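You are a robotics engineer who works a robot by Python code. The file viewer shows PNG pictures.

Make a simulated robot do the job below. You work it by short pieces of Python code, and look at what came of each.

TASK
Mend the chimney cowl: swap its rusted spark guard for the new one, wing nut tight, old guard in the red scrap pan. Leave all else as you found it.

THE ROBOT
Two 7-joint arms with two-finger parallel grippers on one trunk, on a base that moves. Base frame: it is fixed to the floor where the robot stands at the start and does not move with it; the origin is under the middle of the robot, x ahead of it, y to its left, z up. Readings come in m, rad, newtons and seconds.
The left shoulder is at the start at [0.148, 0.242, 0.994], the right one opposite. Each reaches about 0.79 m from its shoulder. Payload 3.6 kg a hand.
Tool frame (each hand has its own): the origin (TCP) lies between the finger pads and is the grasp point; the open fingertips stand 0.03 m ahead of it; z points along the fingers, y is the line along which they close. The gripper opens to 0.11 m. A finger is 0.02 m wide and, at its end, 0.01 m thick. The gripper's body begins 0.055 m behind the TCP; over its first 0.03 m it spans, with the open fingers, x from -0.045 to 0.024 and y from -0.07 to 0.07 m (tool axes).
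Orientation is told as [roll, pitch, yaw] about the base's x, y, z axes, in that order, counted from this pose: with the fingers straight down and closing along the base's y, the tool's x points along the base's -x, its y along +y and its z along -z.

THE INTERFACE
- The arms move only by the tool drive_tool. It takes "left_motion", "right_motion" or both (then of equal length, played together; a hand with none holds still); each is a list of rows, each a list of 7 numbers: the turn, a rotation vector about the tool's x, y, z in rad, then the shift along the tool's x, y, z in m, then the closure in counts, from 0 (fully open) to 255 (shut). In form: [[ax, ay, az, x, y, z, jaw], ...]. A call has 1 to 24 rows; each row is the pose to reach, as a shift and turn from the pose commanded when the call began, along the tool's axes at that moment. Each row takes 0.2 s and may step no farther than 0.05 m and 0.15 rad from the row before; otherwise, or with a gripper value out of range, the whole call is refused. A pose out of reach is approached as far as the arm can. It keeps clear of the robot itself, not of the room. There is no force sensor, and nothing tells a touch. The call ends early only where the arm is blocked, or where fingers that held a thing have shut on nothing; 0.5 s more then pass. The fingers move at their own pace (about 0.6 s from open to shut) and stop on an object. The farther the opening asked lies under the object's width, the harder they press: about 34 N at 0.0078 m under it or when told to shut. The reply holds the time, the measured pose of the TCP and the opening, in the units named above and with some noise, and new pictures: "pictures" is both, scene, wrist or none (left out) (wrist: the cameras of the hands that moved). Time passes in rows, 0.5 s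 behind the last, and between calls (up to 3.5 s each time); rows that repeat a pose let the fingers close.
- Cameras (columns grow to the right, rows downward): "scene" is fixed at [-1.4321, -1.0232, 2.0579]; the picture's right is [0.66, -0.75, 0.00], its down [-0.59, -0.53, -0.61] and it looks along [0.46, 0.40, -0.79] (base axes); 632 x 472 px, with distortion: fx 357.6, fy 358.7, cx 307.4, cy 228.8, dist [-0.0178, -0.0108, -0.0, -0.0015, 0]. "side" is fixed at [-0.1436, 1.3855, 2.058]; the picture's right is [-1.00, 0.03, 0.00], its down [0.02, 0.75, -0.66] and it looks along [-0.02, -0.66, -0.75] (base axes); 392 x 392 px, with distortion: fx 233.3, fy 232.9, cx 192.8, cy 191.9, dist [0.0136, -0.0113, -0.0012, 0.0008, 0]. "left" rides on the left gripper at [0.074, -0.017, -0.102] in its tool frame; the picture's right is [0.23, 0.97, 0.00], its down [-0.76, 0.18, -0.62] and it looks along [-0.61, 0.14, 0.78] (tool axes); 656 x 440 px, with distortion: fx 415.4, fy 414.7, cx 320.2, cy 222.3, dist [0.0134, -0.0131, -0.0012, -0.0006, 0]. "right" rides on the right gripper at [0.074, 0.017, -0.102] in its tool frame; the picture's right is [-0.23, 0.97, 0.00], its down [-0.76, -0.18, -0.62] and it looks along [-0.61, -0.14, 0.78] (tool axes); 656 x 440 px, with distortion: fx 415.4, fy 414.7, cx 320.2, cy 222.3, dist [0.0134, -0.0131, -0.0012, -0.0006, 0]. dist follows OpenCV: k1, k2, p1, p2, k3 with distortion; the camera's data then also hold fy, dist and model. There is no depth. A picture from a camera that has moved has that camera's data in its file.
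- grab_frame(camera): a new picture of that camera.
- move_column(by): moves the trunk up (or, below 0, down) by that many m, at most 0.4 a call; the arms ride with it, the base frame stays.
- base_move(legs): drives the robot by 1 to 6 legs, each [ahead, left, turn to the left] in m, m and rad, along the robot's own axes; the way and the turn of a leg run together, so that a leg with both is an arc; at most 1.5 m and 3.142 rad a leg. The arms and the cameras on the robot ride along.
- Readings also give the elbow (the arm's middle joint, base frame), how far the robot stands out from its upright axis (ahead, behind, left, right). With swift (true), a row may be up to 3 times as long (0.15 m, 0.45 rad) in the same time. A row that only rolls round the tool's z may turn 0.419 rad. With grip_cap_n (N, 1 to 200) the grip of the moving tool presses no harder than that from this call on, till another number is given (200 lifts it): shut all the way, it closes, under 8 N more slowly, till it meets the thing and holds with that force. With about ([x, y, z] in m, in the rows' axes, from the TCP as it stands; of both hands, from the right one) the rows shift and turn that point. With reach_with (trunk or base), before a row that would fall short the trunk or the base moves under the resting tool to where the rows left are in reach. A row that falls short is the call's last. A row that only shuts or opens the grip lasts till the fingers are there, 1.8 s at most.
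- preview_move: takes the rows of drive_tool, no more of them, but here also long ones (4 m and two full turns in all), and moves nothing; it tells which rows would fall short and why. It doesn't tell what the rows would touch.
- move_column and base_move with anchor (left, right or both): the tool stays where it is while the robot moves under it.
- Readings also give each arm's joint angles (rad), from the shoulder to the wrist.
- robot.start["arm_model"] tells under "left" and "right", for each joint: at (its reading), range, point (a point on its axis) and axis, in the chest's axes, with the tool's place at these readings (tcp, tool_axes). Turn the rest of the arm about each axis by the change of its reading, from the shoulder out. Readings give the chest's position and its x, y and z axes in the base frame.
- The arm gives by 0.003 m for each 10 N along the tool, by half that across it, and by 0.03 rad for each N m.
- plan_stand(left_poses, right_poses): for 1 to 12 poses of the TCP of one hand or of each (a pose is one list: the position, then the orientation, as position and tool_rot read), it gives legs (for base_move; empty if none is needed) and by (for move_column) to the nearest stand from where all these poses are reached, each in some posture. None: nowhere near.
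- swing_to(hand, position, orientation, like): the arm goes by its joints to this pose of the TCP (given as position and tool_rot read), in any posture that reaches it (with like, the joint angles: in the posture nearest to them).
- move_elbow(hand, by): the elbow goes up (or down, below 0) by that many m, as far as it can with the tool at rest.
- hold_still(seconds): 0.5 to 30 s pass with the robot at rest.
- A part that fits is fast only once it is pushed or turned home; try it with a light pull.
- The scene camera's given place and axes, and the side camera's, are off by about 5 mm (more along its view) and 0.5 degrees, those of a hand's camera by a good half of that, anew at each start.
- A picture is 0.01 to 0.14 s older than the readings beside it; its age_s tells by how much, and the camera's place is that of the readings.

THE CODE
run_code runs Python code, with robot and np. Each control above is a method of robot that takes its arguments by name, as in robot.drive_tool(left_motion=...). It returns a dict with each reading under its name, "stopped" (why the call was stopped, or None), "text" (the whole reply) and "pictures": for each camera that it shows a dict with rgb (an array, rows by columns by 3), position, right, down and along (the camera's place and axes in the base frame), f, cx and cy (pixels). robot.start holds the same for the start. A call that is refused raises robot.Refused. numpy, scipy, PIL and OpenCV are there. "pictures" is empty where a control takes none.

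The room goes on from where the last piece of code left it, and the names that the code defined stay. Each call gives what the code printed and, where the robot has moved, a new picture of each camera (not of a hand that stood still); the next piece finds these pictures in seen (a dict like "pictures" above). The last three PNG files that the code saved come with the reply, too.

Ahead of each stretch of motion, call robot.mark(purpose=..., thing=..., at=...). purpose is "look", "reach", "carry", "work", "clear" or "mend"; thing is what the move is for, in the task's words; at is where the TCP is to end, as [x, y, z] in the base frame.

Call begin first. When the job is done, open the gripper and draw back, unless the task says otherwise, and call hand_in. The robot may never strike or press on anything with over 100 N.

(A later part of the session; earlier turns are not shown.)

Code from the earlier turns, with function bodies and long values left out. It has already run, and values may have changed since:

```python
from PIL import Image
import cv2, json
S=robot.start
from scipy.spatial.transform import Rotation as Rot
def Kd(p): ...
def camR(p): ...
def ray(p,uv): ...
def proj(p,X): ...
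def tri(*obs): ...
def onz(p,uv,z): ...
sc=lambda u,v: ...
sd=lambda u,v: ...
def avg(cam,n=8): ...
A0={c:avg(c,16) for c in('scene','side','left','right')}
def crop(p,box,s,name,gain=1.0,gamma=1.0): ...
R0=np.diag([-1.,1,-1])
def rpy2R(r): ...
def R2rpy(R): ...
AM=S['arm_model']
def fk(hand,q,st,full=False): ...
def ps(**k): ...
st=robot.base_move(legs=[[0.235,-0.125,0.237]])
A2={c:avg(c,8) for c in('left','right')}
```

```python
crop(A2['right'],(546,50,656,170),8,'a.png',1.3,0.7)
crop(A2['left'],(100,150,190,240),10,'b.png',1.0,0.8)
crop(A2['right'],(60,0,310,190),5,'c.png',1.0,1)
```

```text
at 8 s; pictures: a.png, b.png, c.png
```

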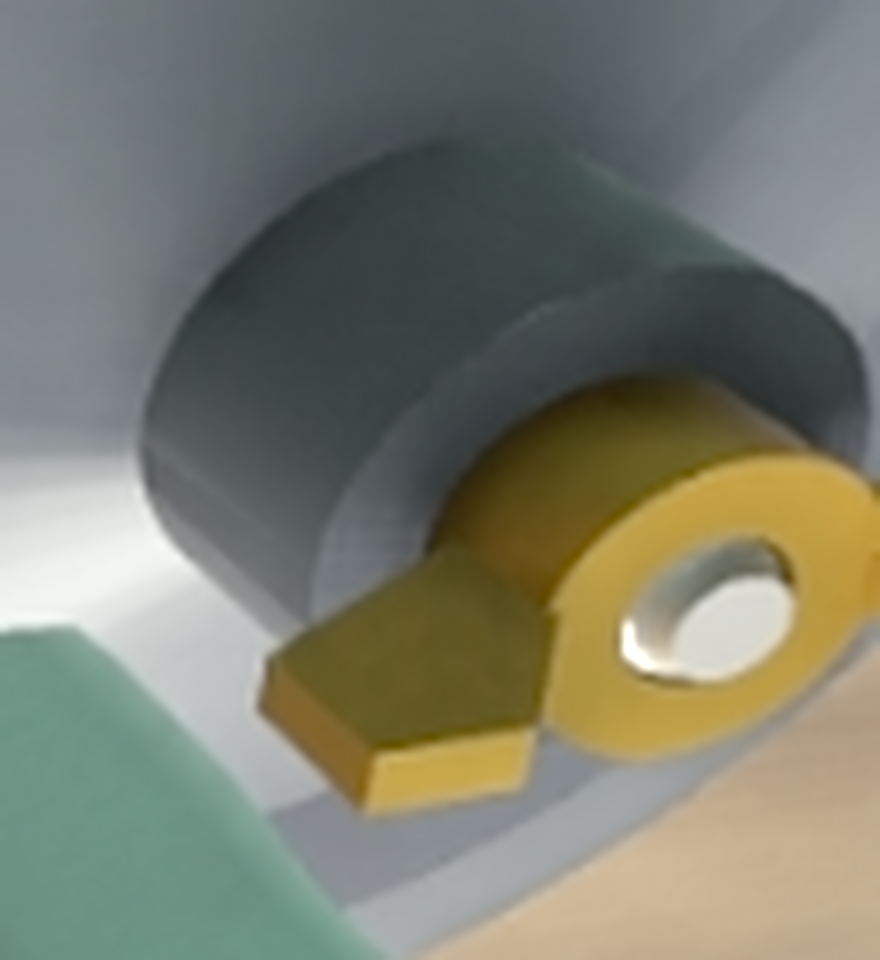

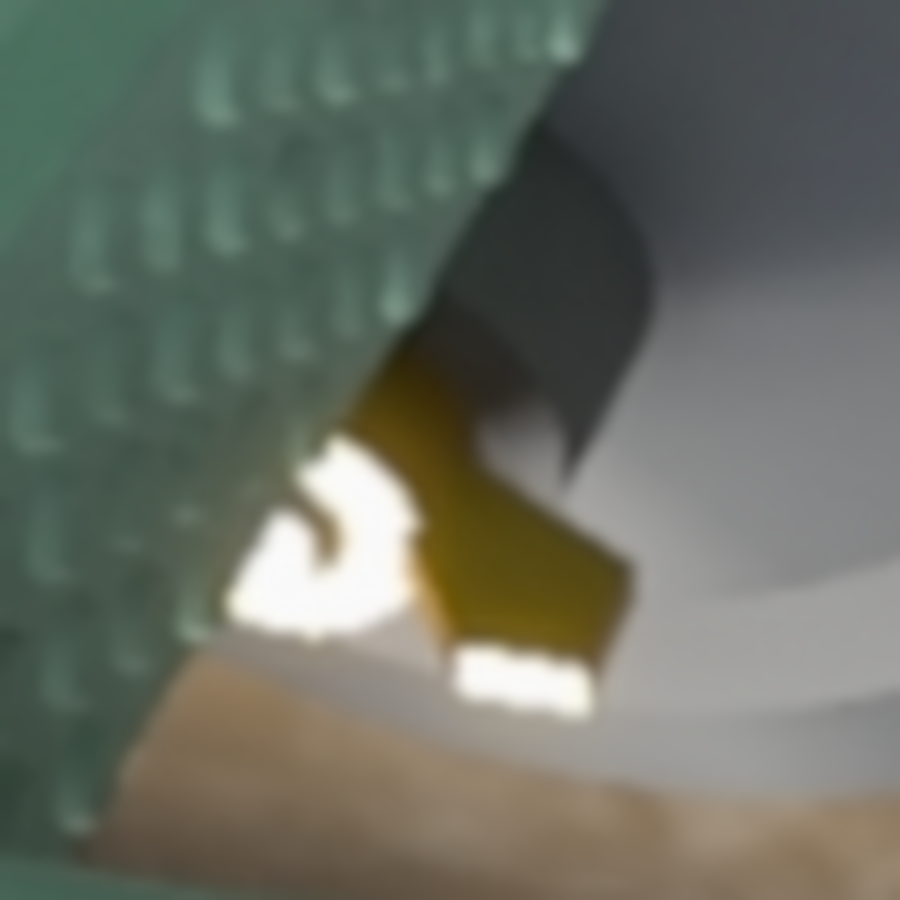

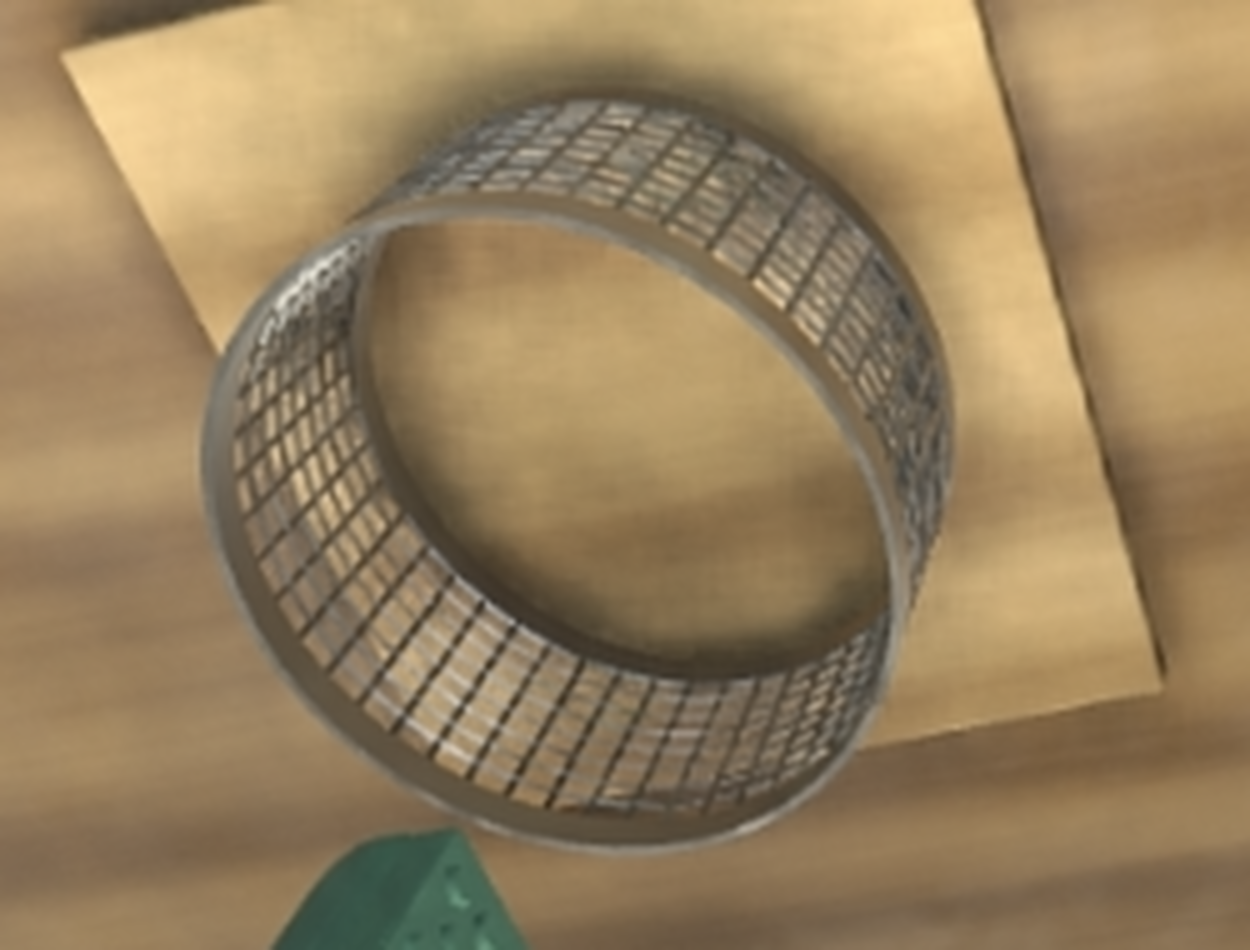

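```python
from scipy.optimize import least_squares
from scipy.ndimage import map_coordinates, gaussian_filter
def cp(x0,y0,s): return lambda u,v:(x0+(u+.5)/s-.5,y0+(v+.5)/s-.5)
ra=cp(546,50,8); lb=cp(100,150,10); rc=cp(60,0,5)
pR,pL=A2['right'],A2['left']
H,e=tri((pR,ra(712,607)),(pL,lb(305,532)));print('hub top',H,e)
def circ(c,r,z,n=360):
    t=np.linspace(0,2*np.pi,n,endpoint=False); return np.c_[c[0]+r*np.cos(t),c[1]+r*np.sin(t),np.full(n,z)]
def cres(p,uvs,c,r,z):
    return np.array([np.hypot(*(onz(p,uv,z)[:2]-c[:2]))-r for uv in uvs])
def fit_rz(obs,c,r0,z0):
    s=least_squares(lambda x:np.concatenate([cres(p,u,c,x[0],x[1]) for p,u in obs])*1000,[r0,z0]); return s.x,np.round(np.std(s.fun),2)
def fit_c(obs,c0,r0,z0,fixz=False):
    s=least_squares(lambda x:np.concatenate([cres(p,u,x[:2],x[2],z0 if fixz else x[3]) for p,u in obs])*1000,[c0[0],c0[1],r0,z0]); return s.x,np.round(np.std(s.fun),2)
hubR=[ra(*x) for x in[(560,600),(620,523),(700,468),(780,452),(850,470),(850,640),(760,720),(640,760),(570,738)]]
hubL=[lb(*x) for x in[(335,440),(385,475),(410,530),(400,590),(350,627),(290,630),(240,607)]]
x,e=fit_c([(pR,hubR),(pL,hubL)],H,0.008,H[2]);print('hub',x,e); C=x[:2].copy()
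print('hub bottom',fit_rz([(pR,[ra(*x) for x in[(430,545),(470,470),(550,405),(620,377),(690,372)]])],C,0.009,1.04))
print('knob top',fit_rz([(pR,[ra(*x) for x in[(312,600),(340,490),(420,385),(540,305),(700,263),(800,290),(860,360),(868,430)]]),(pL,[lb(*x) for x in[(445,300),(510,345),(555,410),(562,470)]])],C,0.014,1.04))
print('knob bot',fit_rz([(pR,[ra(*x) for x in[(140,440),(170,340),(250,235),(360,162),(480,135)]]),(pL,[lb(*x) for x in[(540,120),(600,175),(645,240),(655,300)]])],C,0.014,1.02))
print('stud top',fit_rz([(pR,[ra(*x) for x in[(675,650),(700,600),(760,577),(795,610),(770,660),(710,683)]])],C,0.003,1.06))
print('hole',fit_rz([(pR,[ra(*x) for x in[(620,640),(660,572),(740,537),(790,570),(680,685)]])],C,0.003,1.06))
capR=[(452,2),(432,40),(422,90),(430,135),(455,168),(488,184)];capL=[(52,115),(62,80),(90,56),(135,48),(185,60),(228,92),(252,135),(258,175),(240,210),(205,227),(170,229)]
print('cap',fit_c([(pR,capR),(pL,capL)],C,0.07,1.0),fit_rz([(pR,capR),(pL,capL)],C,0.07,1.0))
print('plate corners',onz(pR,(384,135),0.85),onz(pL,(272,178),0.85),onz(pL,(304,16),0.85),tri((pL,(304,16)),(A0['left'],(257.5,188.5)),(A0['right'],(564,120.5))))
print('board',tri((pR,rc(62,55)),(A0['right'],(214.5,270))),tri((pR,rc(1163,688)),(pL,(21,112))))
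gt=[rc(*x) for x in[(202,450),(225,350),(290,265),(380,212),(500,205),(640,240),(760,325),(860,440),(905,580),(885,700),(800,805),(640,855),(480,825),(330,720),(230,580)]]
gb=[rc(*x) for x in[(520,103),(620,88),(720,112),(830,180),(915,280),(955,410)]]
gbi=[rc(*x) for x in[(385,245),(368,330),(385,430),(440,530),(530,610),(640,655),(760,658),(860,620)]]
for z in(0.852,0.856):
    x,e=fit_c([(pR,gbi)],[0.73,-0.23],0.045,z,True);print('guard bot in',x,e,fit_rz([(pR,gt)],x[:2],0.05,0.91),fit_rz([(pR,gb)],x[:2],0.05,0.85))
for z in(0.003,0.005,0.007):
    print(z,[onz(pR,ra(*x),H[2]+z)[:2]-C for x in[(375,752),(363,812),(535,727),(525,787)]],[onz(pL,lb(*x),H[2]+z)[:2]-C for x in[(595,668),(588,715),(457,648),(455,692)]])
```

```text
hub top [0.6661 0.0346 1.0612] [[-0.4, -1.1], [-0.0, 0.8]]
hub [0.6655 0.0338 0.0088 1.0624] 0.87
hub bottom (array([0.0086, 1.0504]), np.float64(0.28))
knob top (array([0.0148, 1.05  ]), np.float64(0.38))
knob bot (array([0.0142, 1.0265]), np.float64(0.43))
stud top (array([0.0033, 1.0656]), np.float64(0.46))
hole (array([0.0045, 1.063 ]), np.float64(0.61))
cap (array([0.6678, 0.033 , 0.0808, 0.9899]), np.float64(0.78)) (array([0.0807, 0.9928]), np.float64(1.34))
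plate corners [ 0.7785 -0.0417  0.85  ] [0.7355 0.1477 0.85  ] [0.5515 0.1032 0.85  ] (array([0.5515, 0.1036, 0.8503]), [[0.4, 0.4], [-0.4, 0.2], [-0.1, -0.5]])
board (array([ 0.6664, -0.3145,  0.8542]), [[1.5, -0.0], [-0.8, 0.4]]) (array([ 0.7851, -0.1356,  0.8457]), [[0.3, 0.6], [-0.1, -0.6]])
guard bot in [ 0.7253 -0.2275  0.0521  0.852 ] 0.39 (array([0.0544, 0.92  ]), np.float64(0.59)) (array([0.054 , 0.8488]), np.float64(0.3))
guard bot in [ 0.7239 -0.2263  0.0516  0.856 ] 0.38 (array([0.0539, 0.9233]), np.float64(0.58)) (array([0.0535, 0.8529]), np.float64(0.29))
0.003 [array([ 0.0091, -0.0164]), array([ 0.013 , -0.0155]), array([ 0.0074, -0.0078]), array([ 0.0112, -0.0066])] [array([-0.    ,  0.0211]), array([0.0043, 0.0217]), array([0.0025, 0.0124]), array([0.0064, 0.0131])]
0.005 [array([ 0.008 , -0.0179]), array([ 0.0119, -0.0169]), array([ 0.0063, -0.0094]), array([ 0.0102, -0.0082])] [array([-0.0018,  0.0213]), array([0.0024, 0.0218]), array([0.0007, 0.0126]), array([0.0045, 0.0133])]
0.007 [array([ 0.007 , -0.0194]), array([ 0.0108, -0.0184]), array([ 0.0053, -0.011 ]), array([ 0.0091, -0.0098])] [array([-0.0036,  0.0214]), array([0.0006, 0.022 ]), array([-0.0011,  0.0128]), array([0.0027, 0.0136])]
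at 8 s; pictures: none, as the robot has not moved
```

```python
from scipy.spatial.transform import Slerp
from scipy.interpolate import PchipInterpolator
CMD={}
def sync(st,hands=('left','right')):
    for h in hands:
        j=CMD[h][2] if h in CMD else 0
        CMD[h]=[np.array(st[h+'_position']),rpy2R(st[h+'_tool_rot']),j]
sync(st)
def jaw(w): return float(np.clip(255*(1-w/0.11),0,255))
def Ry(yaw): return rpy2R([0,0,yaw])
def path(h,wps,n=None,v=0.035,w=0.12,blend=0.0):
    """wps: (pos,R,jaw) corner points; returns an eased, corner-rounded list of poses"""
    pts=[CMD[h]]+[[np.array(p,float),R,j] for p,R,j in wps]
    L=[max(np.linalg.norm(b[0]-a[0])/v,Rot.from_matrix(a[1].T@b[1]).magnitude()/w,1e-3) for a,b in zip(pts,pts[1:])]
    T=np.r_[0,np.cumsum(L)]
    if n is None: n=max(2,int(np.ceil(T[-1]*1.15)))
    sl=Slerp(T,Rot.from_matrix([p[1] for p in pts])); PP=np.array([p[0] for p in pts]); J=[p[2] for p in pts]
    out=[]
    for i in range(1,n+1):
        u=i/n; u=0.5*u+0.5*(3*u*u-2*u**3); t=min(u*T[-1],T[-1])
        b=min(blend,t,T[-1]-t); ts=np.clip(t+np.linspace(-b,b,9),0,T[-1])
        p=np.array([np.interp(ts,T,PP[:,k]).mean() for k in range(3)])
        out.append([p,sl(ts).mean().as_matrix(),float(np.interp(t,T,J))])
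    return out
def rows(h,poses):
    p0,R0_,_=CMD[h]
    return [list(map(float,np.r_[Rot.from_matrix(R0_.T@R).as_rotvec(),R0_.T@(p-p0),round(j)])) for p,R,j in poses]
def brief(st,hands):
    print('t',st['time'],'stopped',st['stopped'])
    for h in hands:
        print(h,st[h+'_position'],st[h+'_tool_rot'],'w',st[h+'_gripper_width'],'err mm',np.round(1000*(np.array(st[h+'_position'])-CMD[h][0]),1),'rot err',np.round(Rot.from_matrix(rpy2R(st[h+'_tool_rot'])@CMD[h][1].T).as_rotvec(),3),'q',st[h+'_joint angles'])
def go(left=None,right=None,preview=False,**k):
    global st
    a={h+'_motion':rows(h,p) for h,p in(('left',left),('right',right)) if p is not None}
    if preview: print(robot.preview_move(**a)['text']); return
    st=robot.drive_tool(**a,**k)
    hs=[]
    for h,p in(('left',left),('right',right)):
        if p is not None: CMD[h]=[p[-1][0].copy(),p[-1][1].copy(),p[-1][2]]; hs.append(h)
    brief(st,hs)
    if st['stopped']: print(st['text'])
    return st
# nominal camera in the tool frame
CAMT={}
for h in('left','right'):
    R=rpy2R(st[h+'_tool_rot']);CAMT[h]=(R.T@(A2[h]['position']-np.array(st[h+'_position'])),R.T@camR(A2[h])); print(CAMT[h])
def vcam(h,p,R):
    d=dict(A2[h]);d['position']=np.array(p)+R@CAMT[h][0];M=R@CAMT[h][1];d['right'],d['down'],d['along']=M.T;return d
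print([robot.grab_frame(camera='left')['pictures']['left']['position'] for i in range(4)])
C=np.array([0.666,0.033]); fw=np.array([np.cos(.235),np.sin(.235),0]); lf=np.array([-np.sin(.235),np.cos(.235),0])
def P3(xy,z): return np.array([xy[0],xy[1],z])
for d,f,z,roll,yaw in[(0.21,0.0,1.13,0.6,0.244),(0.21,0.0,1.13,0.7,0.244),(0.21,0.02,1.12,0.7,0.244),(0.21,0.0,1.1,0.8,0.244)]:
    p=P3(C,z)-d*lf+f*fw; print(p,proj(vcam('right',p,rpy2R([roll,0,yaw])),[P3(C,1.06),P3(C,0.95),[0.7785,-0.0417,0.85]]).round())
```

```text
(array([ 0.0747, -0.0185, -0.1023]), array([[ 0.2276, -0.7635, -0.6044],
       [ 0.9738,  0.1764,  0.1438],
       [-0.0031, -0.6213,  0.7836]]))
(array([ 0.0732,  0.0164, -0.1031]), array([[-0.2266, -0.761 , -0.6079],
       [ 0.974 , -0.1789, -0.1391],
       [-0.0029, -0.6235,  0.7818]]))
[array([0.4614, 0.073 , 1.2896]), array([0.4614, 0.073 , 1.2896]), array([0.4614, 0.073 , 1.2896]), array([0.4614, 0.073 , 1.2896])]
[ 0.7149 -0.1712  1.13  ] [[540. -10.]
 [409. -11.]
 [276. 118.]]
[ 0.7149 -0.1712  1.13  ] [[501.  -6.]
 [374.  -4.]
 [248. 128.]]
[ 0.7343 -0.1666  1.12  ] [[518. -45.]
 [380. -33.]
 [246. 111.]]
[ 0.7149 -0.1712  1.1   ] [[510.  -4.]
 [369.   2.]
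 [237. 144.]]
at 8 s; pictures: none, as the robot has not moved
```

```python
for d,f,z,roll,yaw in[(0.21,-0.03,1.11,0.7,0.244),(0.21,-0.03,1.11,0.8,0.244),(0.21,-0.03,1.09,0.9,0.244),(0.2,-0.07,1.11,0.9,0.244),(0.2,-0.05,1.11,0.9,0.4)]:
    p=P3(C,z)-d*lf+f*fw; print(p,proj(vcam('right',p,rpy2R([roll,0,yaw])),[P3(C,1.06),P3(C,0.95),[0.7785,-0.0417,0.85],[0.596,-0.083,0.85]]).round().tolist(),vcam('right',p,rpy2R([roll,0,yaw]))['position'])
RW=(P3(C,1.10)-0.21*lf-0.03*fw,rpy2R([0.85,0,0.244]),jaw(0.11))
pl=path('left',[(P3(C,1.135),Ry(0.258),jaw(0.066))],n=9); pr=path('right',[RW],n=9)
go(pl,pr,preview=True)
```

```text
[ 0.6857 -0.1782  1.11  ] [[528.0, 45.0], [397.0, 36.0], [268.0, 158.0], [196.0, -58.0]] [ 0.6277 -0.2482  1.1994]
[ 0.6857 -0.1782  1.11  ] [[493.0, 46.0], [365.0, 42.0], [242.0, 168.0], [159.0, -47.0]] [ 0.6298 -0.2566  1.1936]
[ 0.6857 -0.1782  1.09  ] [[489.0, 49.0], [353.0, 49.0], [228.0, 184.0], [135.0, -39.0]] [ 0.6317 -0.2644  1.1669]
[ 0.6445 -0.1778  1.11  ] [[454.0, 109.0], [336.0, 99.0], [223.0, 217.0], [137.0, 27.0]] [ 0.5905 -0.264   1.1869]
[ 0.6639 -0.1731  1.11  ] [[449.0, 129.0], [332.0, 115.0], [204.0, 226.0], [141.0, 20.0]] [ 0.624  -0.2667  1.1869]
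every row is in reach
at 8 s; pictures: scene, side
```

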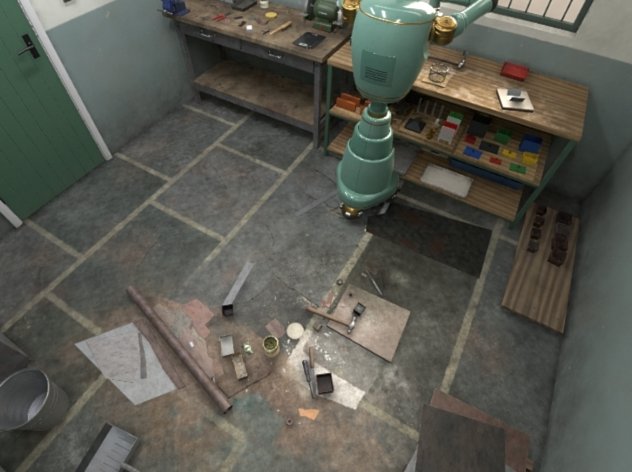

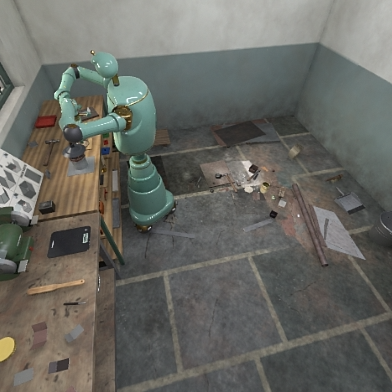

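```python
RW=(P3(C,1.10)-0.2*lf-0.06*fw,rpy2R([1.0,0,0.244]),jaw(0.11))
pl=path('left',[(P3(C,1.13),Ry(0.258),jaw(0.066))],n=10); pr=path('right',[RW],n=10)
robot.mark(purpose='reach',thing='wing nut',at=P3(C,1.13).tolist())
ST2=st
go(pl,pr); ST3=st
A3={c:avg(c,8) for c in('left','right')}
def around(p,X,hw,s,name,**k):
    u,v=proj(p,X)[0]; H_,W_=p['rgb'].shape[:2]
    x0=int(np.clip(u-hw,0,W_-2*hw));y0=int(np.clip(v-hw,0,H_-2*hw)); crop(p,(x0,y0,x0+2*hw,y0+2*hw),s,name,**k); print(name,'cp(%d,%d,%g)'%(x0,y0,s)); return cp(x0,y0,s)
la=around(A3['left'],P3(C,1.055),60,8,'a.png',gamma=0.8); rb=around(A3['right'],P3(C,1.05),50,10,'b.png',gamma=0.8)
```

```text
t 11.5 stopped None
left [0.6671, 0.0348, 1.1295] [-0.002, 0.002, 0.255] w 0.0662 err mm [ 1.1  1.8 -0.5] rot err [-0.002  0.001 -0.003] q [1.782, 0.302, -1.7, 1.662, -1.981, 1.77, -2.332]
right [0.6556, -0.1726, 1.1009] [0.998, 0.0, 0.247] w 0.1103 err mm [1.4 2.9 0.9] rot err [-0.002 -0.     0.003] q [1.265, 1.208, -1.466, 2.056, -1.148, 0.918, -2.974]
a.png cp(260,48,8)
b.png cp(373,48,10)
at 12 s; pictures: scene, right, left, side, a.png, b.png
```

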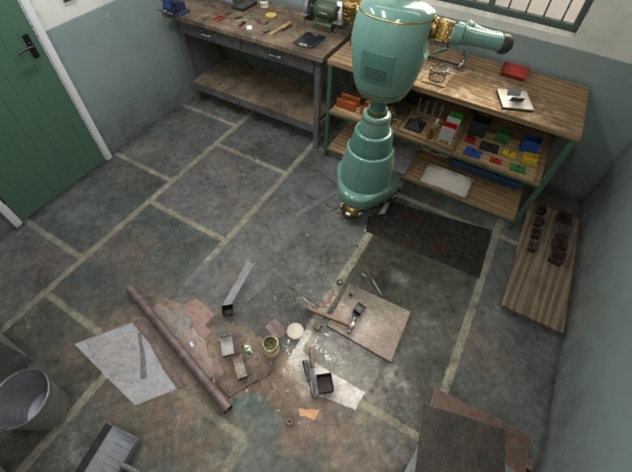

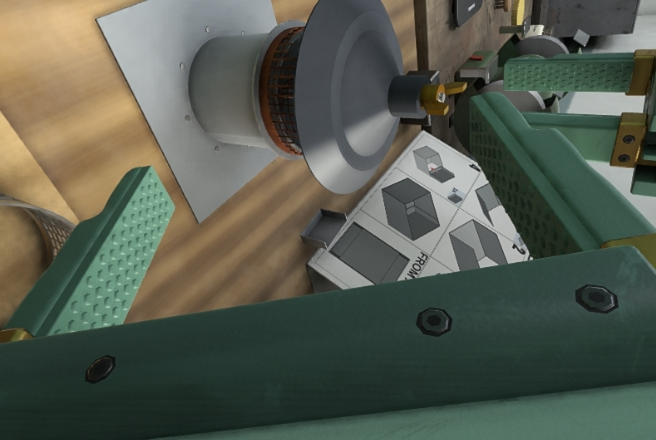

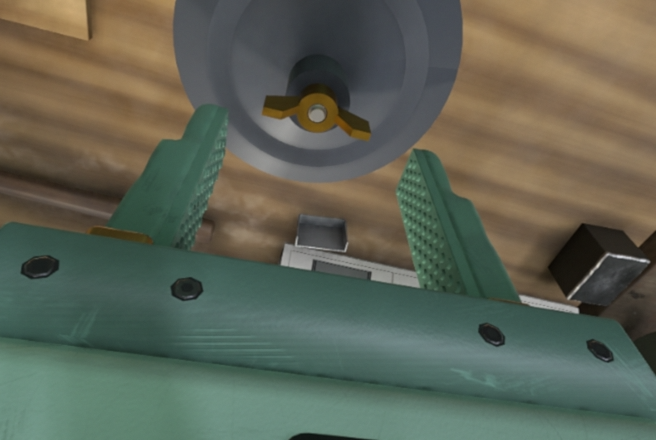

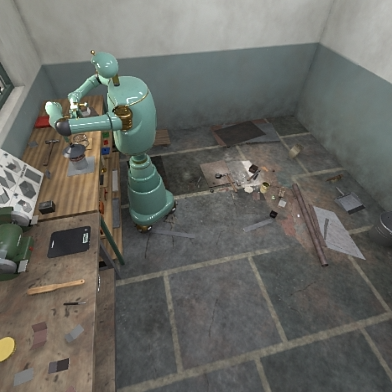

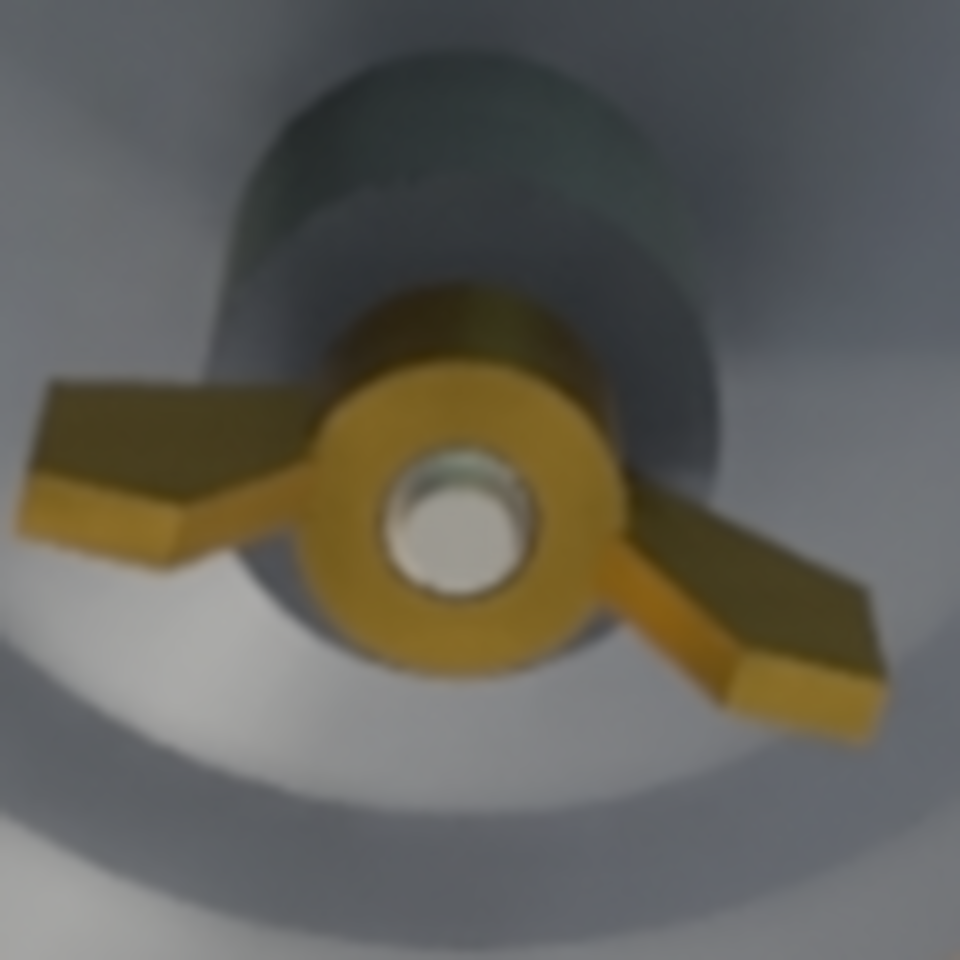

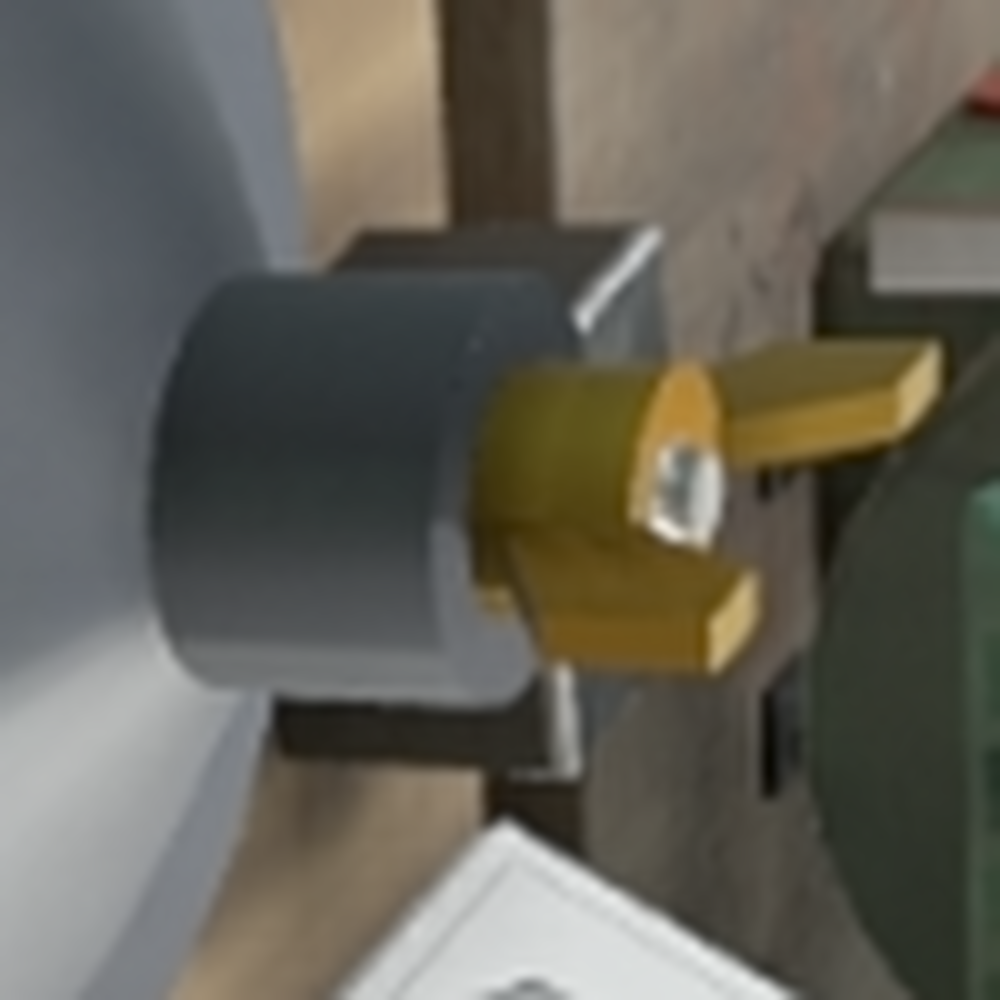

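```python
crop(A3['right'],(470,30,656,170),6,'a.png',1.2,0.8)
crop(A3['right'],(170,0,350,200),6,'b.png',1.2,0.8)
crop(A3['left'],(150,85,490,300),4,'c.png',1.2,0.9)
for h,AA,ST in(('left',A2,ST2),('left',A3,ST3),('right',A3,ST3)):
    R=rpy2R(ST[h+'_tool_rot']);p=np.array(ST[h+'_position']);w=ST[h+'_gripper_width']
    print(h,R.T@(AA[h]['position']-p),proj(AA[h],[p+R@np.array([x,s*w/2,0.03]) for s in(-1,1) for x in(0.01,-0.01)]).round(1).tolist())
R=rpy2R(ST3['left_tool_rot']);p=np.array(ST3['left_position']);w=ST3['left_gripper_width']
print(proj(A3['right'],[p+R@np.array([x,s*w/2,0.03]) for s in(-1,1) for x in(0.01,-0.01)]).round(1).tolist())
print(seen['left']['position'],A3['left']['position'])
```

```text
left [ 0.0747 -0.0185 -0.1023] [[166.3, 103.3], [166.1, 155.5], [473.6, 168.5], [450.8, 210.8]]
left [ 0.0751 -0.0189 -0.1018] [[235.2, 118.6], [229.5, 168.3], [419.2, 158.1], [400.0, 201.9]]
right [ 0.0731  0.0176 -0.1038] [[167.2, 161.6], [190.0, 204.4], [474.7, 95.3], [474.8, 148.0]]
[[479.0, 110.5], [478.8, 139.1], [507.7, 66.2], [506.4, 93.0]]
[ 0.5993 -0.0022  1.2315] [ 0.5993 -0.0022  1.2315]
at 12 s; pictures: a.png, b.png, c.png
```

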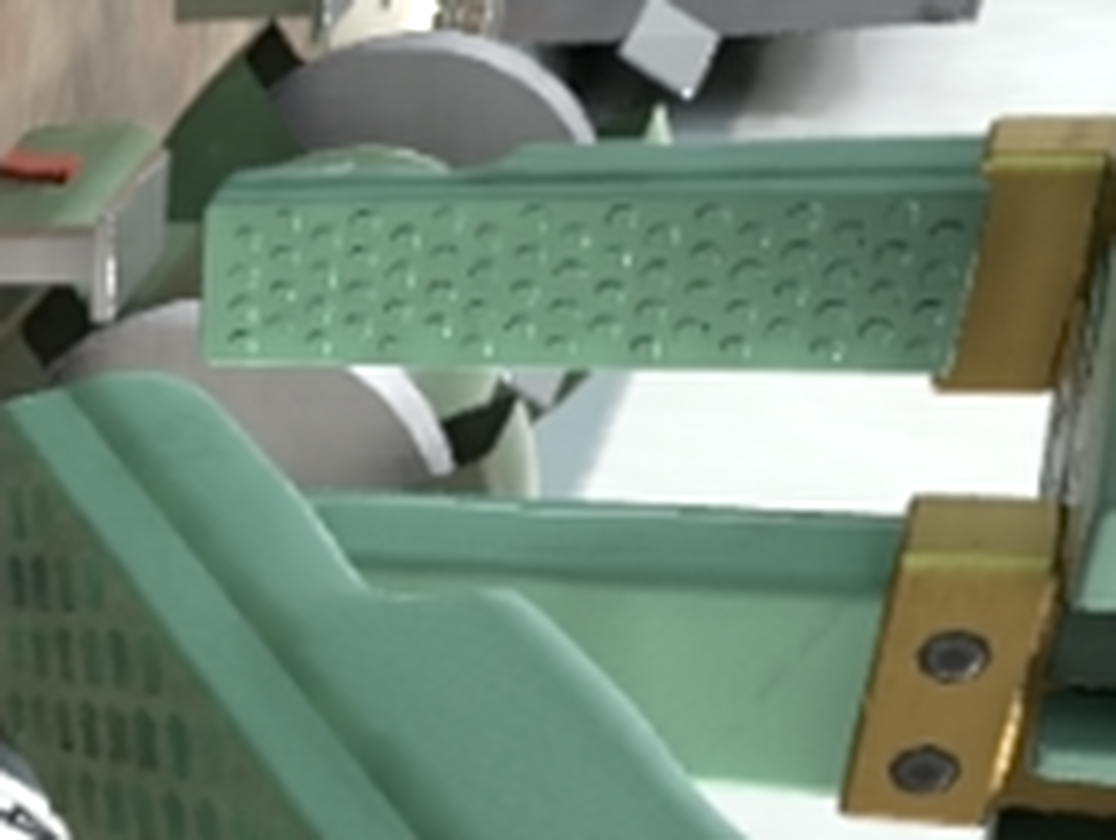

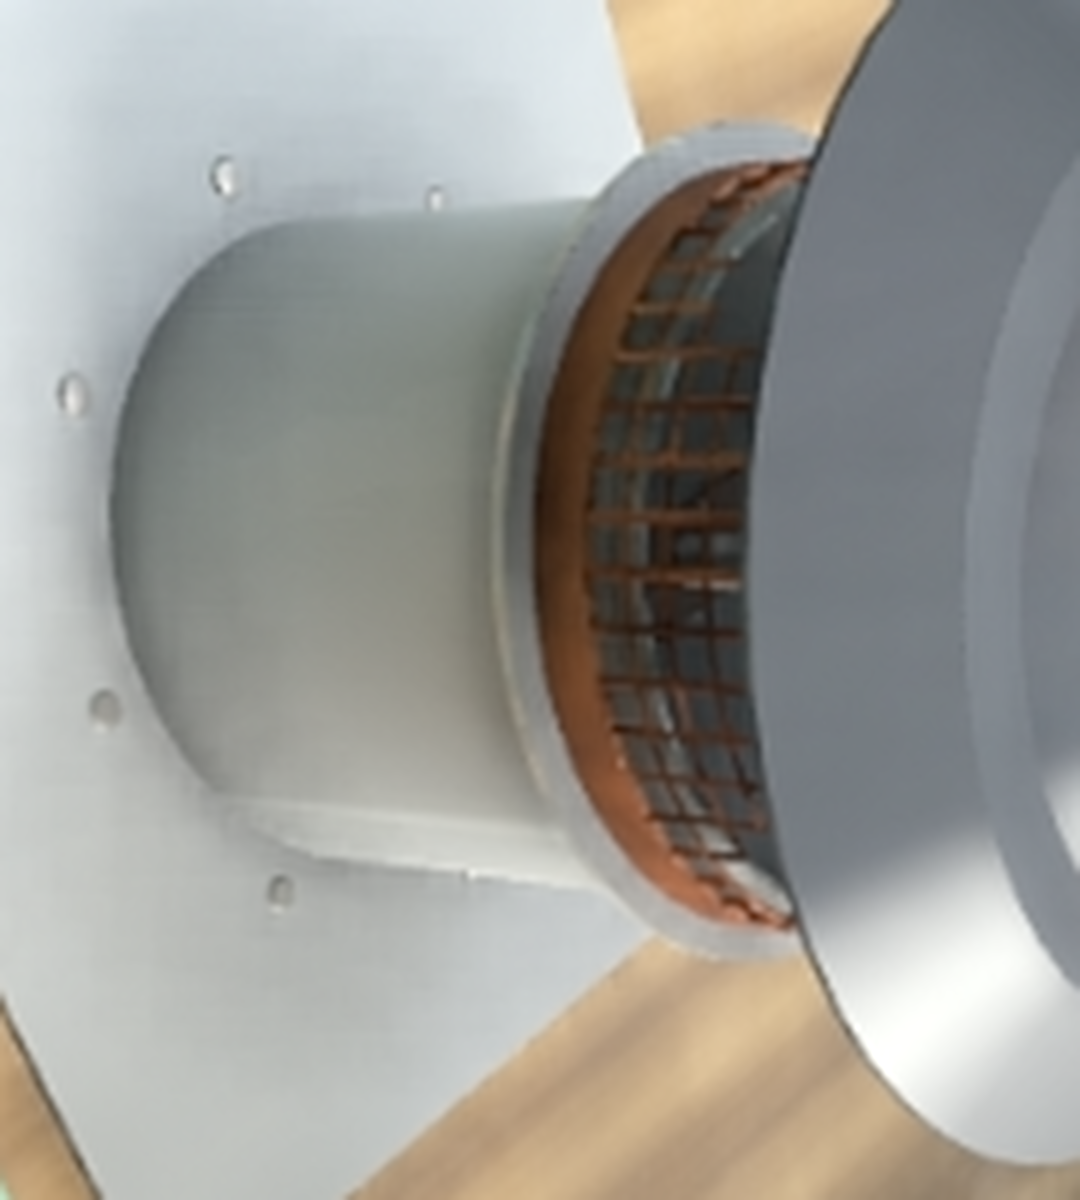

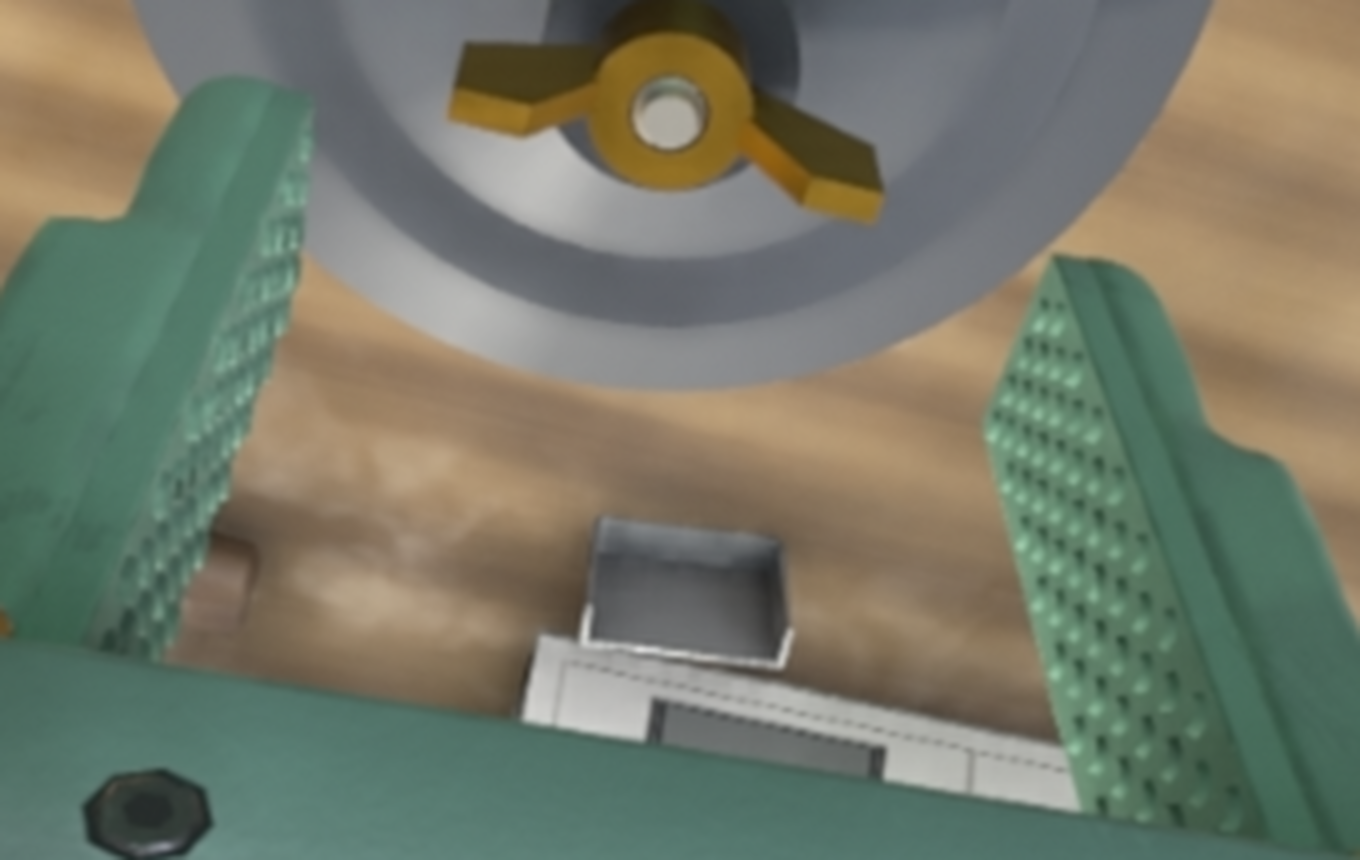

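```python
def montage(items,name,hw=8,s=16,cols=5,gamma=0.8):
    tiles=[]
    for k,(p,uv) in enumerate(items):
        n=2*hw*s; M=np.array([[1/s,0,uv[0]-hw+0.5/s],[0,1/s,uv[1]-hw+0.5/s]])
        a=cv2.warpAffine(np.asarray(p['rgb'],np.float32),M,(n,n),flags=cv2.INTER_CUBIC|cv2.WARP_INVERSE_MAP,borderMode=cv2.BORDER_REPLICATE)
        a=(a-a.min())/(a.max()-a.min()+1e-6); a=np.ascontiguousarray((255*np.clip(a,0,1)**gamma).astype(np.uint8))
        cv2.circle(a,(n//2,n//2),3,(255,0,0),-1); cv2.putText(a,str(k),(4,18),0,0.6,(255,0,255),2); cv2.rectangle(a,(0,0),(n-1,n-1),(0,0,0),1)
        tiles.append(a)
    while len(tiles)%cols: tiles.append(tiles[0]*0)
    Image.fromarray(np.vstack([np.hstack(tiles[i:i+cols]) for i in range(0,len(tiles),cols)])).save(name)
its=[(A2['left'],(163,94)),(A2['left'],(163,147)),(A2['left'],(469,160)),(A2['left'],(448,202)),(A3['left'],(227.5,109)),
(A3['left'],(413,148.5)),(A3['left'],(396,193)),(A3['right'],(151,166)),(A3['right'],(174,208)),(A2['right'],(471,97)),
(A2['right'],(471,148)),(A3['right'],(504,64)),(A3['right'],(503.5,90)),(A0['left'],(257.5,188.5)),(A0['right'],(564,120.5)),
(A2['left'],(304,16)),(A0['right'],(384,189)),(A3['right'],(97,17)),(A2['right'],(384,135)),(A3['right'],(200,222))]
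montage(its,'a.png')
```

```text
at 12 s; pictures: a.png
```

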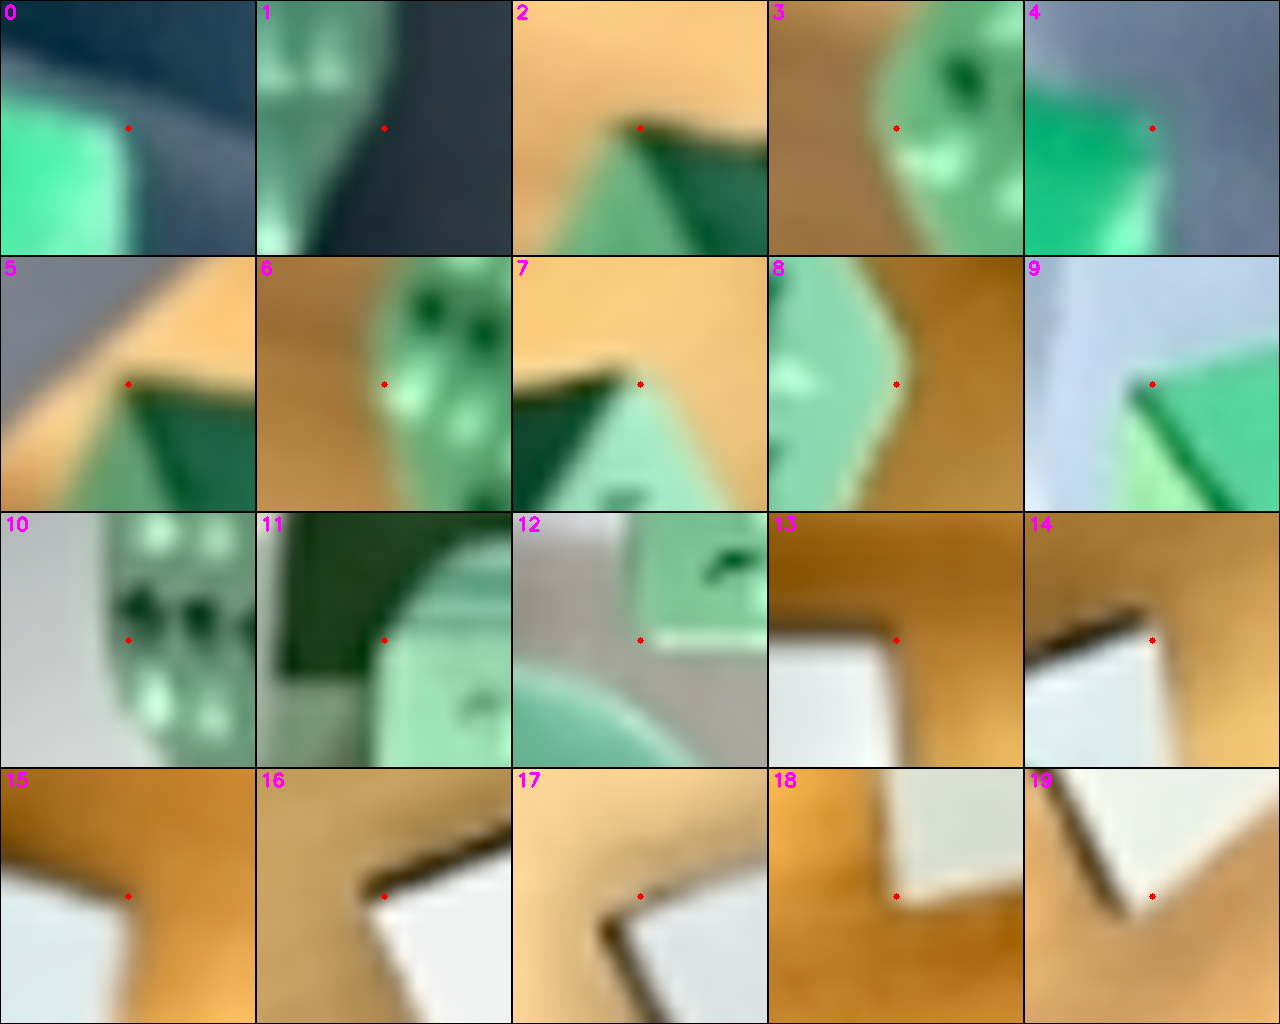

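```python
NOM={}
for h,t in(('left',[0.074,-0.017,-0.102]),('right',[0.074,0.017,-0.102])):
    Rs=[rpy2R(ST[h+'_tool_rot']).T@camR(AA[h]) for AA,ST in((A0,S),(A2,ST2),(A3,ST3))]
    NOM[h]=(np.array(t),Rot.from_matrix(Rs).mean().as_matrix())
SH={0:S,2:ST2,3:ST3}
OBS=[] # (shot,hand,name,uv)
def ob(name,*l):
    for s_,h,uv in l: OBS.append((s_,{'L':'left','R':'right'}[h],name,np.array(uv,float)))
ob('NL',(0,'L',(257,188.5)),(0,'R',(564.2,119.5)),(2,'L',(304.4,16.3)))
ob('NR',(0,'R',(383,189.7)),(3,'R',(95.6,18.7)))
ob('FR',(2,'R',(384,135.9)),(3,'R',(199.1,223.2)))
ob('b1',(2,'R',rc(62,55)),(0,'R',(214,270)))
ob('b2',(2,'R',rc(1163,688)),(2,'L',(21,112)))
ob('wR1',(2,'R',ra(375,752)),(3,'L',la(30,473)),(3,'R',rb(708,622)))
ob('wR2',(2,'R',ra(363,812)),(3,'L',la(15,535)),(3,'R',rb(710,672)))
ob('wR3',(2,'R',ra(535,727)),(3,'L',la(185,507)),(3,'R',rb(755,572)))
ob('wR4',(2,'R',ra(525,787)),(3,'L',la(172,572)),(3,'R',rb(757,620)))
ob('wL1',(2,'L',lb(593,670)),(3,'L',la(888,682)),(3,'R',rb(937,342)))
ob('wL2',(2,'L',lb(586,710)),(3,'L',la(868,745)),(3,'R',rb(940,385)))
ob('wL3',(2,'L',lb(460,652)),(3,'L',la(742,652)),(3,'R',rb(897,385)))
ob('wL4',(2,'L',lb(458,690)),(3,'L',la(723,710)),(3,'R',rb(900,430)))
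ob('hub',(2,'R',ra(712,604)),(3,'L',la(461,518)),(2,'L',lb(308,530)))
ob('stud',(2,'R',ra(735,630)),(3,'L',la(459,541)),(3,'R',rb(709,494)))
# finger corners: (shot,camera hand,finger hand,sx,sy,uv)
FO=[(2,'left','left',1,-1,(162.8,93.7)),(2,'left','left',-1,-1,(163.1,145)),(2,'left','left',1,1,(467.4,159.5)),(2,'left','left',-1,1,(446.1,201.1)),
(3,'left','left',1,-1,(228.3,107.9)),(3,'left','left',1,1,(412.5,147.8)),(3,'left','left',-1,1,(394.5,191.8)),
(3,'right','right',1,-1,(150.8,164.9)),(3,'right','right',-1,-1,(175.2,206.6)),(2,'right','right',1,1,(469.1,97)),(2,'right','right',-1,1,(469.5,150.5)),
(3,'right','left',1,1,(503.8,63.6)),(3,'right','left',-1,1,(503,90.8))]
KK,DD=Kd(A2['left'])
def pj(c):
    x,y=c[0]/c[2],c[1]/c[2];r=x*x+y*y;k=1+DD[0]*r+DD[1]*r*r
    return np.array([KK[0,0]*(x*k+2*DD[2]*x*y+DD[3]*(r+2*x*x))+KK[0,2],KK[1,1]*(y*k+DD[2]*(r+2*y*y)+2*DD[3]*x*y)+KK[1,2]])
CAL=dict(NOM)
def tool(st_,h): return np.array(st_[h+'_position']),rpy2R(st_[h+'_tool_rot'])
def mkcam(h,p,R,rgb=None):
    d=dict(A2[h]);d['position']=np.array(p)+R@CAL[h][0];d['right'],d['down'],d['along']=(R@CAL[h][1]).T;d['rgb']=rgb;return d
def BA(show=True):
    global PTS,POSE,FG
    names=sorted({o[2] for o in OBS}); keys=sorted({(o[0],o[1]) for o in OBS}|{(f[0],f[1]) for f in FO}|{(f[0],f[2]) for f in FO})
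    X0=[tri(*[(mkcam(h,*tool(SH[s_],h)),uv) for s_,h,n,uv in OBS if n==nm])[0] for nm in names]
    T0={k:tool(SH[k[0]],k[1]) for k in keys}
    def un(x):
        x=x/1000
        cal={h:(NOM[h][0]+x[6*i:6*i+3],NOM[h][1]@Rot.from_rotvec(x[6*i+3:6*i+6]).as_matrix()) for i,h in enumerate(('left','right'))}
        fg=x[12:15];po={}
        for i,k in enumerate(keys):
            d=x[15+6*i:21+6*i];po[k]=(T0[k][0]+d[:3],Rot.from_rotvec(d[3:]).as_matrix()@T0[k][1])
        pts=dict(zip(names,np.array(X0)+x[15+6*len(keys):].reshape(-1,3)));return cal,fg,po,pts
    def f(x):
        cal,fg,po,pts=un(x);r=[]
        def see(k,X): p,R=po[k];t,M=cal[k[1]];return pj(M.T@(R.T@(X-p)-t))
        for s_,h,n,uv in OBS: r.append((see((s_,h),pts[n])-uv)/0.4)
        for s_,h,hf,sx,sy,uv in FO:
            p,R=po[(s_,hf)];w=SH[s_][hf+'_gripper_width'];r.append((see((s_,h),p+R@np.array([sx*(0.01+fg[0]),sy*(w/2+fg[1]),0.03+fg[2]]))-uv)/0.6)
        r.append(x[:12]/np.array([3,3,3,5,5,5]*2));r.append(x[12:15]/0.5);r.append(x[15:15+6*len(keys)]/np.array([.35,.35,.35,1,1,1]*len(keys)))
        return np.concatenate(r)
    s=least_squares(f,np.zeros(15+6*len(keys)+3*len(names)))
    cal,FG,POSE,PTS=un(s.x);CAL.update(cal);sd_=np.sqrt(np.diag(np.linalg.inv(s.jac.T@s.jac)))
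    print('cal',s.x[:15].round(1),'sd',sd_[:15].round(1),'rms',np.sqrt(np.mean(s.fun[:2*(len(OBS)+len(FO))]**2)))
    R_=s.fun[:2*(len(OBS)+len(FO))].reshape(-1,2)
    for o,r in zip(OBS+FO,R_):
        if abs(r).max()>2.2: print('  out',o,r.round(1))
    if show:
        for i,n in enumerate(names): print(n,PTS[n],sd_[15+6*len(keys)+3*i:][:3].round(1))
BA()
d=np.mean([PTS['wL%d'%i] for i in(1,2)],0)-np.mean([PTS['wR%d'%i] for i in(1,2)],0);print(np.linalg.norm(d),np.arctan2(d[1],d[0])-np.pi/2,np.mean([PTS[k] for k in PTS if k[0]=='w'],0))
print(POSE[(3,'left')][0],R2rpy(POSE[(3,'left')][1]),POSE[(3,'right')][0],R2rpy(POSE[(3,'right')][1]))
```

```text
cal [ 0.1  1.1 -5.7  3.  -2.4  2.1 -2.1  3.7  1.7 -4.2  1.2 -0.4 -0.1  0.7
 -0.3] sd [0.4 0.4 0.6 2.2 2.3 1.5 0.3 0.4 0.6 2.  2.1 1.4 0.1 0.2 0.4] rms 0.6052243163338046
FR [ 0.7787 -0.038   0.8541] [1.  0.9 1.4]
NL [0.5517 0.1046 0.8535] [0.8 0.7 1.5]
NR [ 0.5945 -0.0796  0.8533] [0.6 0.6 1. ]
b1 [ 0.6678 -0.3088  0.8562] [0.9 1.1 1.6]
b2 [ 0.7769 -0.13    0.863 ] [1.6 0.8 2.6]
hub [0.6657 0.0348 1.0651] [0.3 0.3 0.5]
stud [0.6656 0.0343 1.0682] [0.3 0.4 0.5]
wL1 [0.6589 0.0563 1.0766] [0.3 0.3 0.5]
wL2 [0.6622 0.057  1.0771] [0.4 0.3 0.5]
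wL3 [0.6608 0.0484 1.0768] [0.3 0.3 0.5]
wL4 [0.664  0.0491 1.077 ] [0.3 0.3 0.5]
wR1 [0.6692 0.0119 1.0763] [0.3 0.3 0.5]
wR2 [0.6726 0.0125 1.0765] [0.3 0.3 0.5]
wR3 [0.6673 0.0195 1.0766] [0.3 0.3 0.5]
wR4 [0.6707 0.0204 1.0767] [0.3 0.3 0.5]
0.045615808336495395 0.22861799161808394 [0.6657 0.0344 1.0767]
[0.6665 0.0351 1.1292] [-0.0017  0.0022  0.255 ] [ 0.6557 -0.1727  1.1008] [ 0.9977 -0.0004  0.2468]
at 12 s; pictures: none, as the robot has not moved
```

```python
C=np.array([0.6657,0.0344])
c3R=mkcam('right',*POSE[(3,'right')],A3['right']['rgb']);c3L=mkcam('left',*POSE[(3,'left')],A3['left']['rgb']);c2R=mkcam('right',*POSE[(2,'right')],A2['right']['rgb']);c2L=mkcam('left',*POSE[(2,'left')],A2['left']['rgb'])
q=cp(170,0,6)
print('pipe foot',fit_rz([(c3R,[q(*x) for x in[(260,230),(180,295),(125,410),(110,520),(130,640),(190,755),(300,850)]])],C,0.05,0.853))
print('flange',fit_rz([(c3R,[q(*x) for x in[(740,120),(650,155),(570,240),(520,370),(503,520),(520,690),(580,850),(660,935),(750,962)]])],C,0.06,0.94))
print('guard foot',fit_rz([(c3R,[q(*x) for x in[(720,168),(640,215),(570,330),(535,500),(550,680),(610,830),(700,915)]])],C,0.054,0.94))
print('pipe top',fit_rz([(c3R,[q(*x) for x in[(770,205),(700,270),(655,400),(635,520),(660,700),(710,830),(770,895)]])],C,0.05,0.96))
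print('cap',fit_c([(c2R,capR),(c2L,capL),(c3R,[q(*x) for x in[(880,20),(810,170),(760,370),(747,560),(765,770),(830,1000),(930,1125),(1030,1165)]])],C,0.08,0.99))
print('knob top',fit_c([(c3R,[rb(*x) for x in[(520,275),(470,345),(440,450),(432,560),(445,660),(480,703)]]),(c3L,[la(*x) for x in[(210,365),(270,250),(370,183),(470,172),(600,220),(700,330),(720,430),(240,560),(340,650)]])],C,0.015,1.053))
print('knob bot',fit_rz([(c3R,[rb(*x) for x in[(230,275),(180,340),(152,450),(150,560),(170,650),(205,685)]]),(c3L,[la(*x) for x in[(260,160),(340,80),(460,48),(580,85),(670,170)]])],C,0.015,1.03))
for h in('left','right'): CMD[h][0]=POSE[(3,h)][0].copy();CMD[h][1]=POSE[(3,h)][1].copy()
ZN=1.08; YN=0.229
robot.mark(purpose='reach',thing='wing nut',at=P3(C,ZN).tolist())
pl=path('left',[(P3(C,ZN),Ry(YN),jaw(0.058))],n=5); pl.append([P3(C,ZN),Ry(YN),255])
go(pl)
SHOT={}
def shot(k,hands=('left','right'),n=6):
    SH[k]=st; SHOT[k]={h:mkcam(h,*tool(st,h),avg(h,n)['rgb']) for h in hands}; return SHOT[k]
s4=shot(4)
def overlay(p,curves,box,s,name,gamma=0.8,gain=1.0):
    crop(p,box,s,name,gain,gamma); a=np.ascontiguousarray(np.array(Image.open(name)))
    for X in curves:
        for u,v in proj(p,X):
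            x,y=(u-box[0]+.5)*s-.5,(v-box[1]+.5)*s-.5
            if 0<=x<a.shape[1] and 0<=y<a.shape[0]: cv2.circle(a,(int(round(x)),int(round(y))),1,(255,0,0),-1)
    Image.fromarray(a).save(name)
overlay(s4['left'],[circ(C,0.0085,1.065,40),circ(C,0.0148,1.053,60)],(210,160,410,300),6,'a.png')
crop(s4['right'],(80,0,560,240),2.5,'b.png')
```

```text
pipe foot (array([0.0499, 0.8537]), np.float64(0.39))
flange (array([0.058 , 0.9399]), np.float64(0.32))
guard foot (array([0.0527, 0.9405]), np.float64(0.2))
pipe top (array([0.0499, 0.9556]), np.float64(0.65))
cap (array([0.6657, 0.0343, 0.08  , 0.9972]), np.float64(0.69))
knob top (array([0.6659, 0.0343, 0.0149, 1.0538]), np.float64(0.18))
knob bot (array([0.0149, 1.0318]), np.float64(0.15))
t 13.9 stopped None
left [0.6661, 0.0352, 1.0814] [0.006, -0.002, 0.232] w 0.045 err mm [0.4 0.8 1.4] rot err [ 0.006 -0.001  0.003] q [1.696, 0.29, -1.751, 1.66, -2.035, 1.684, -2.3]
at 14 s; pictures: scene, left, side, a.png, b.png
```

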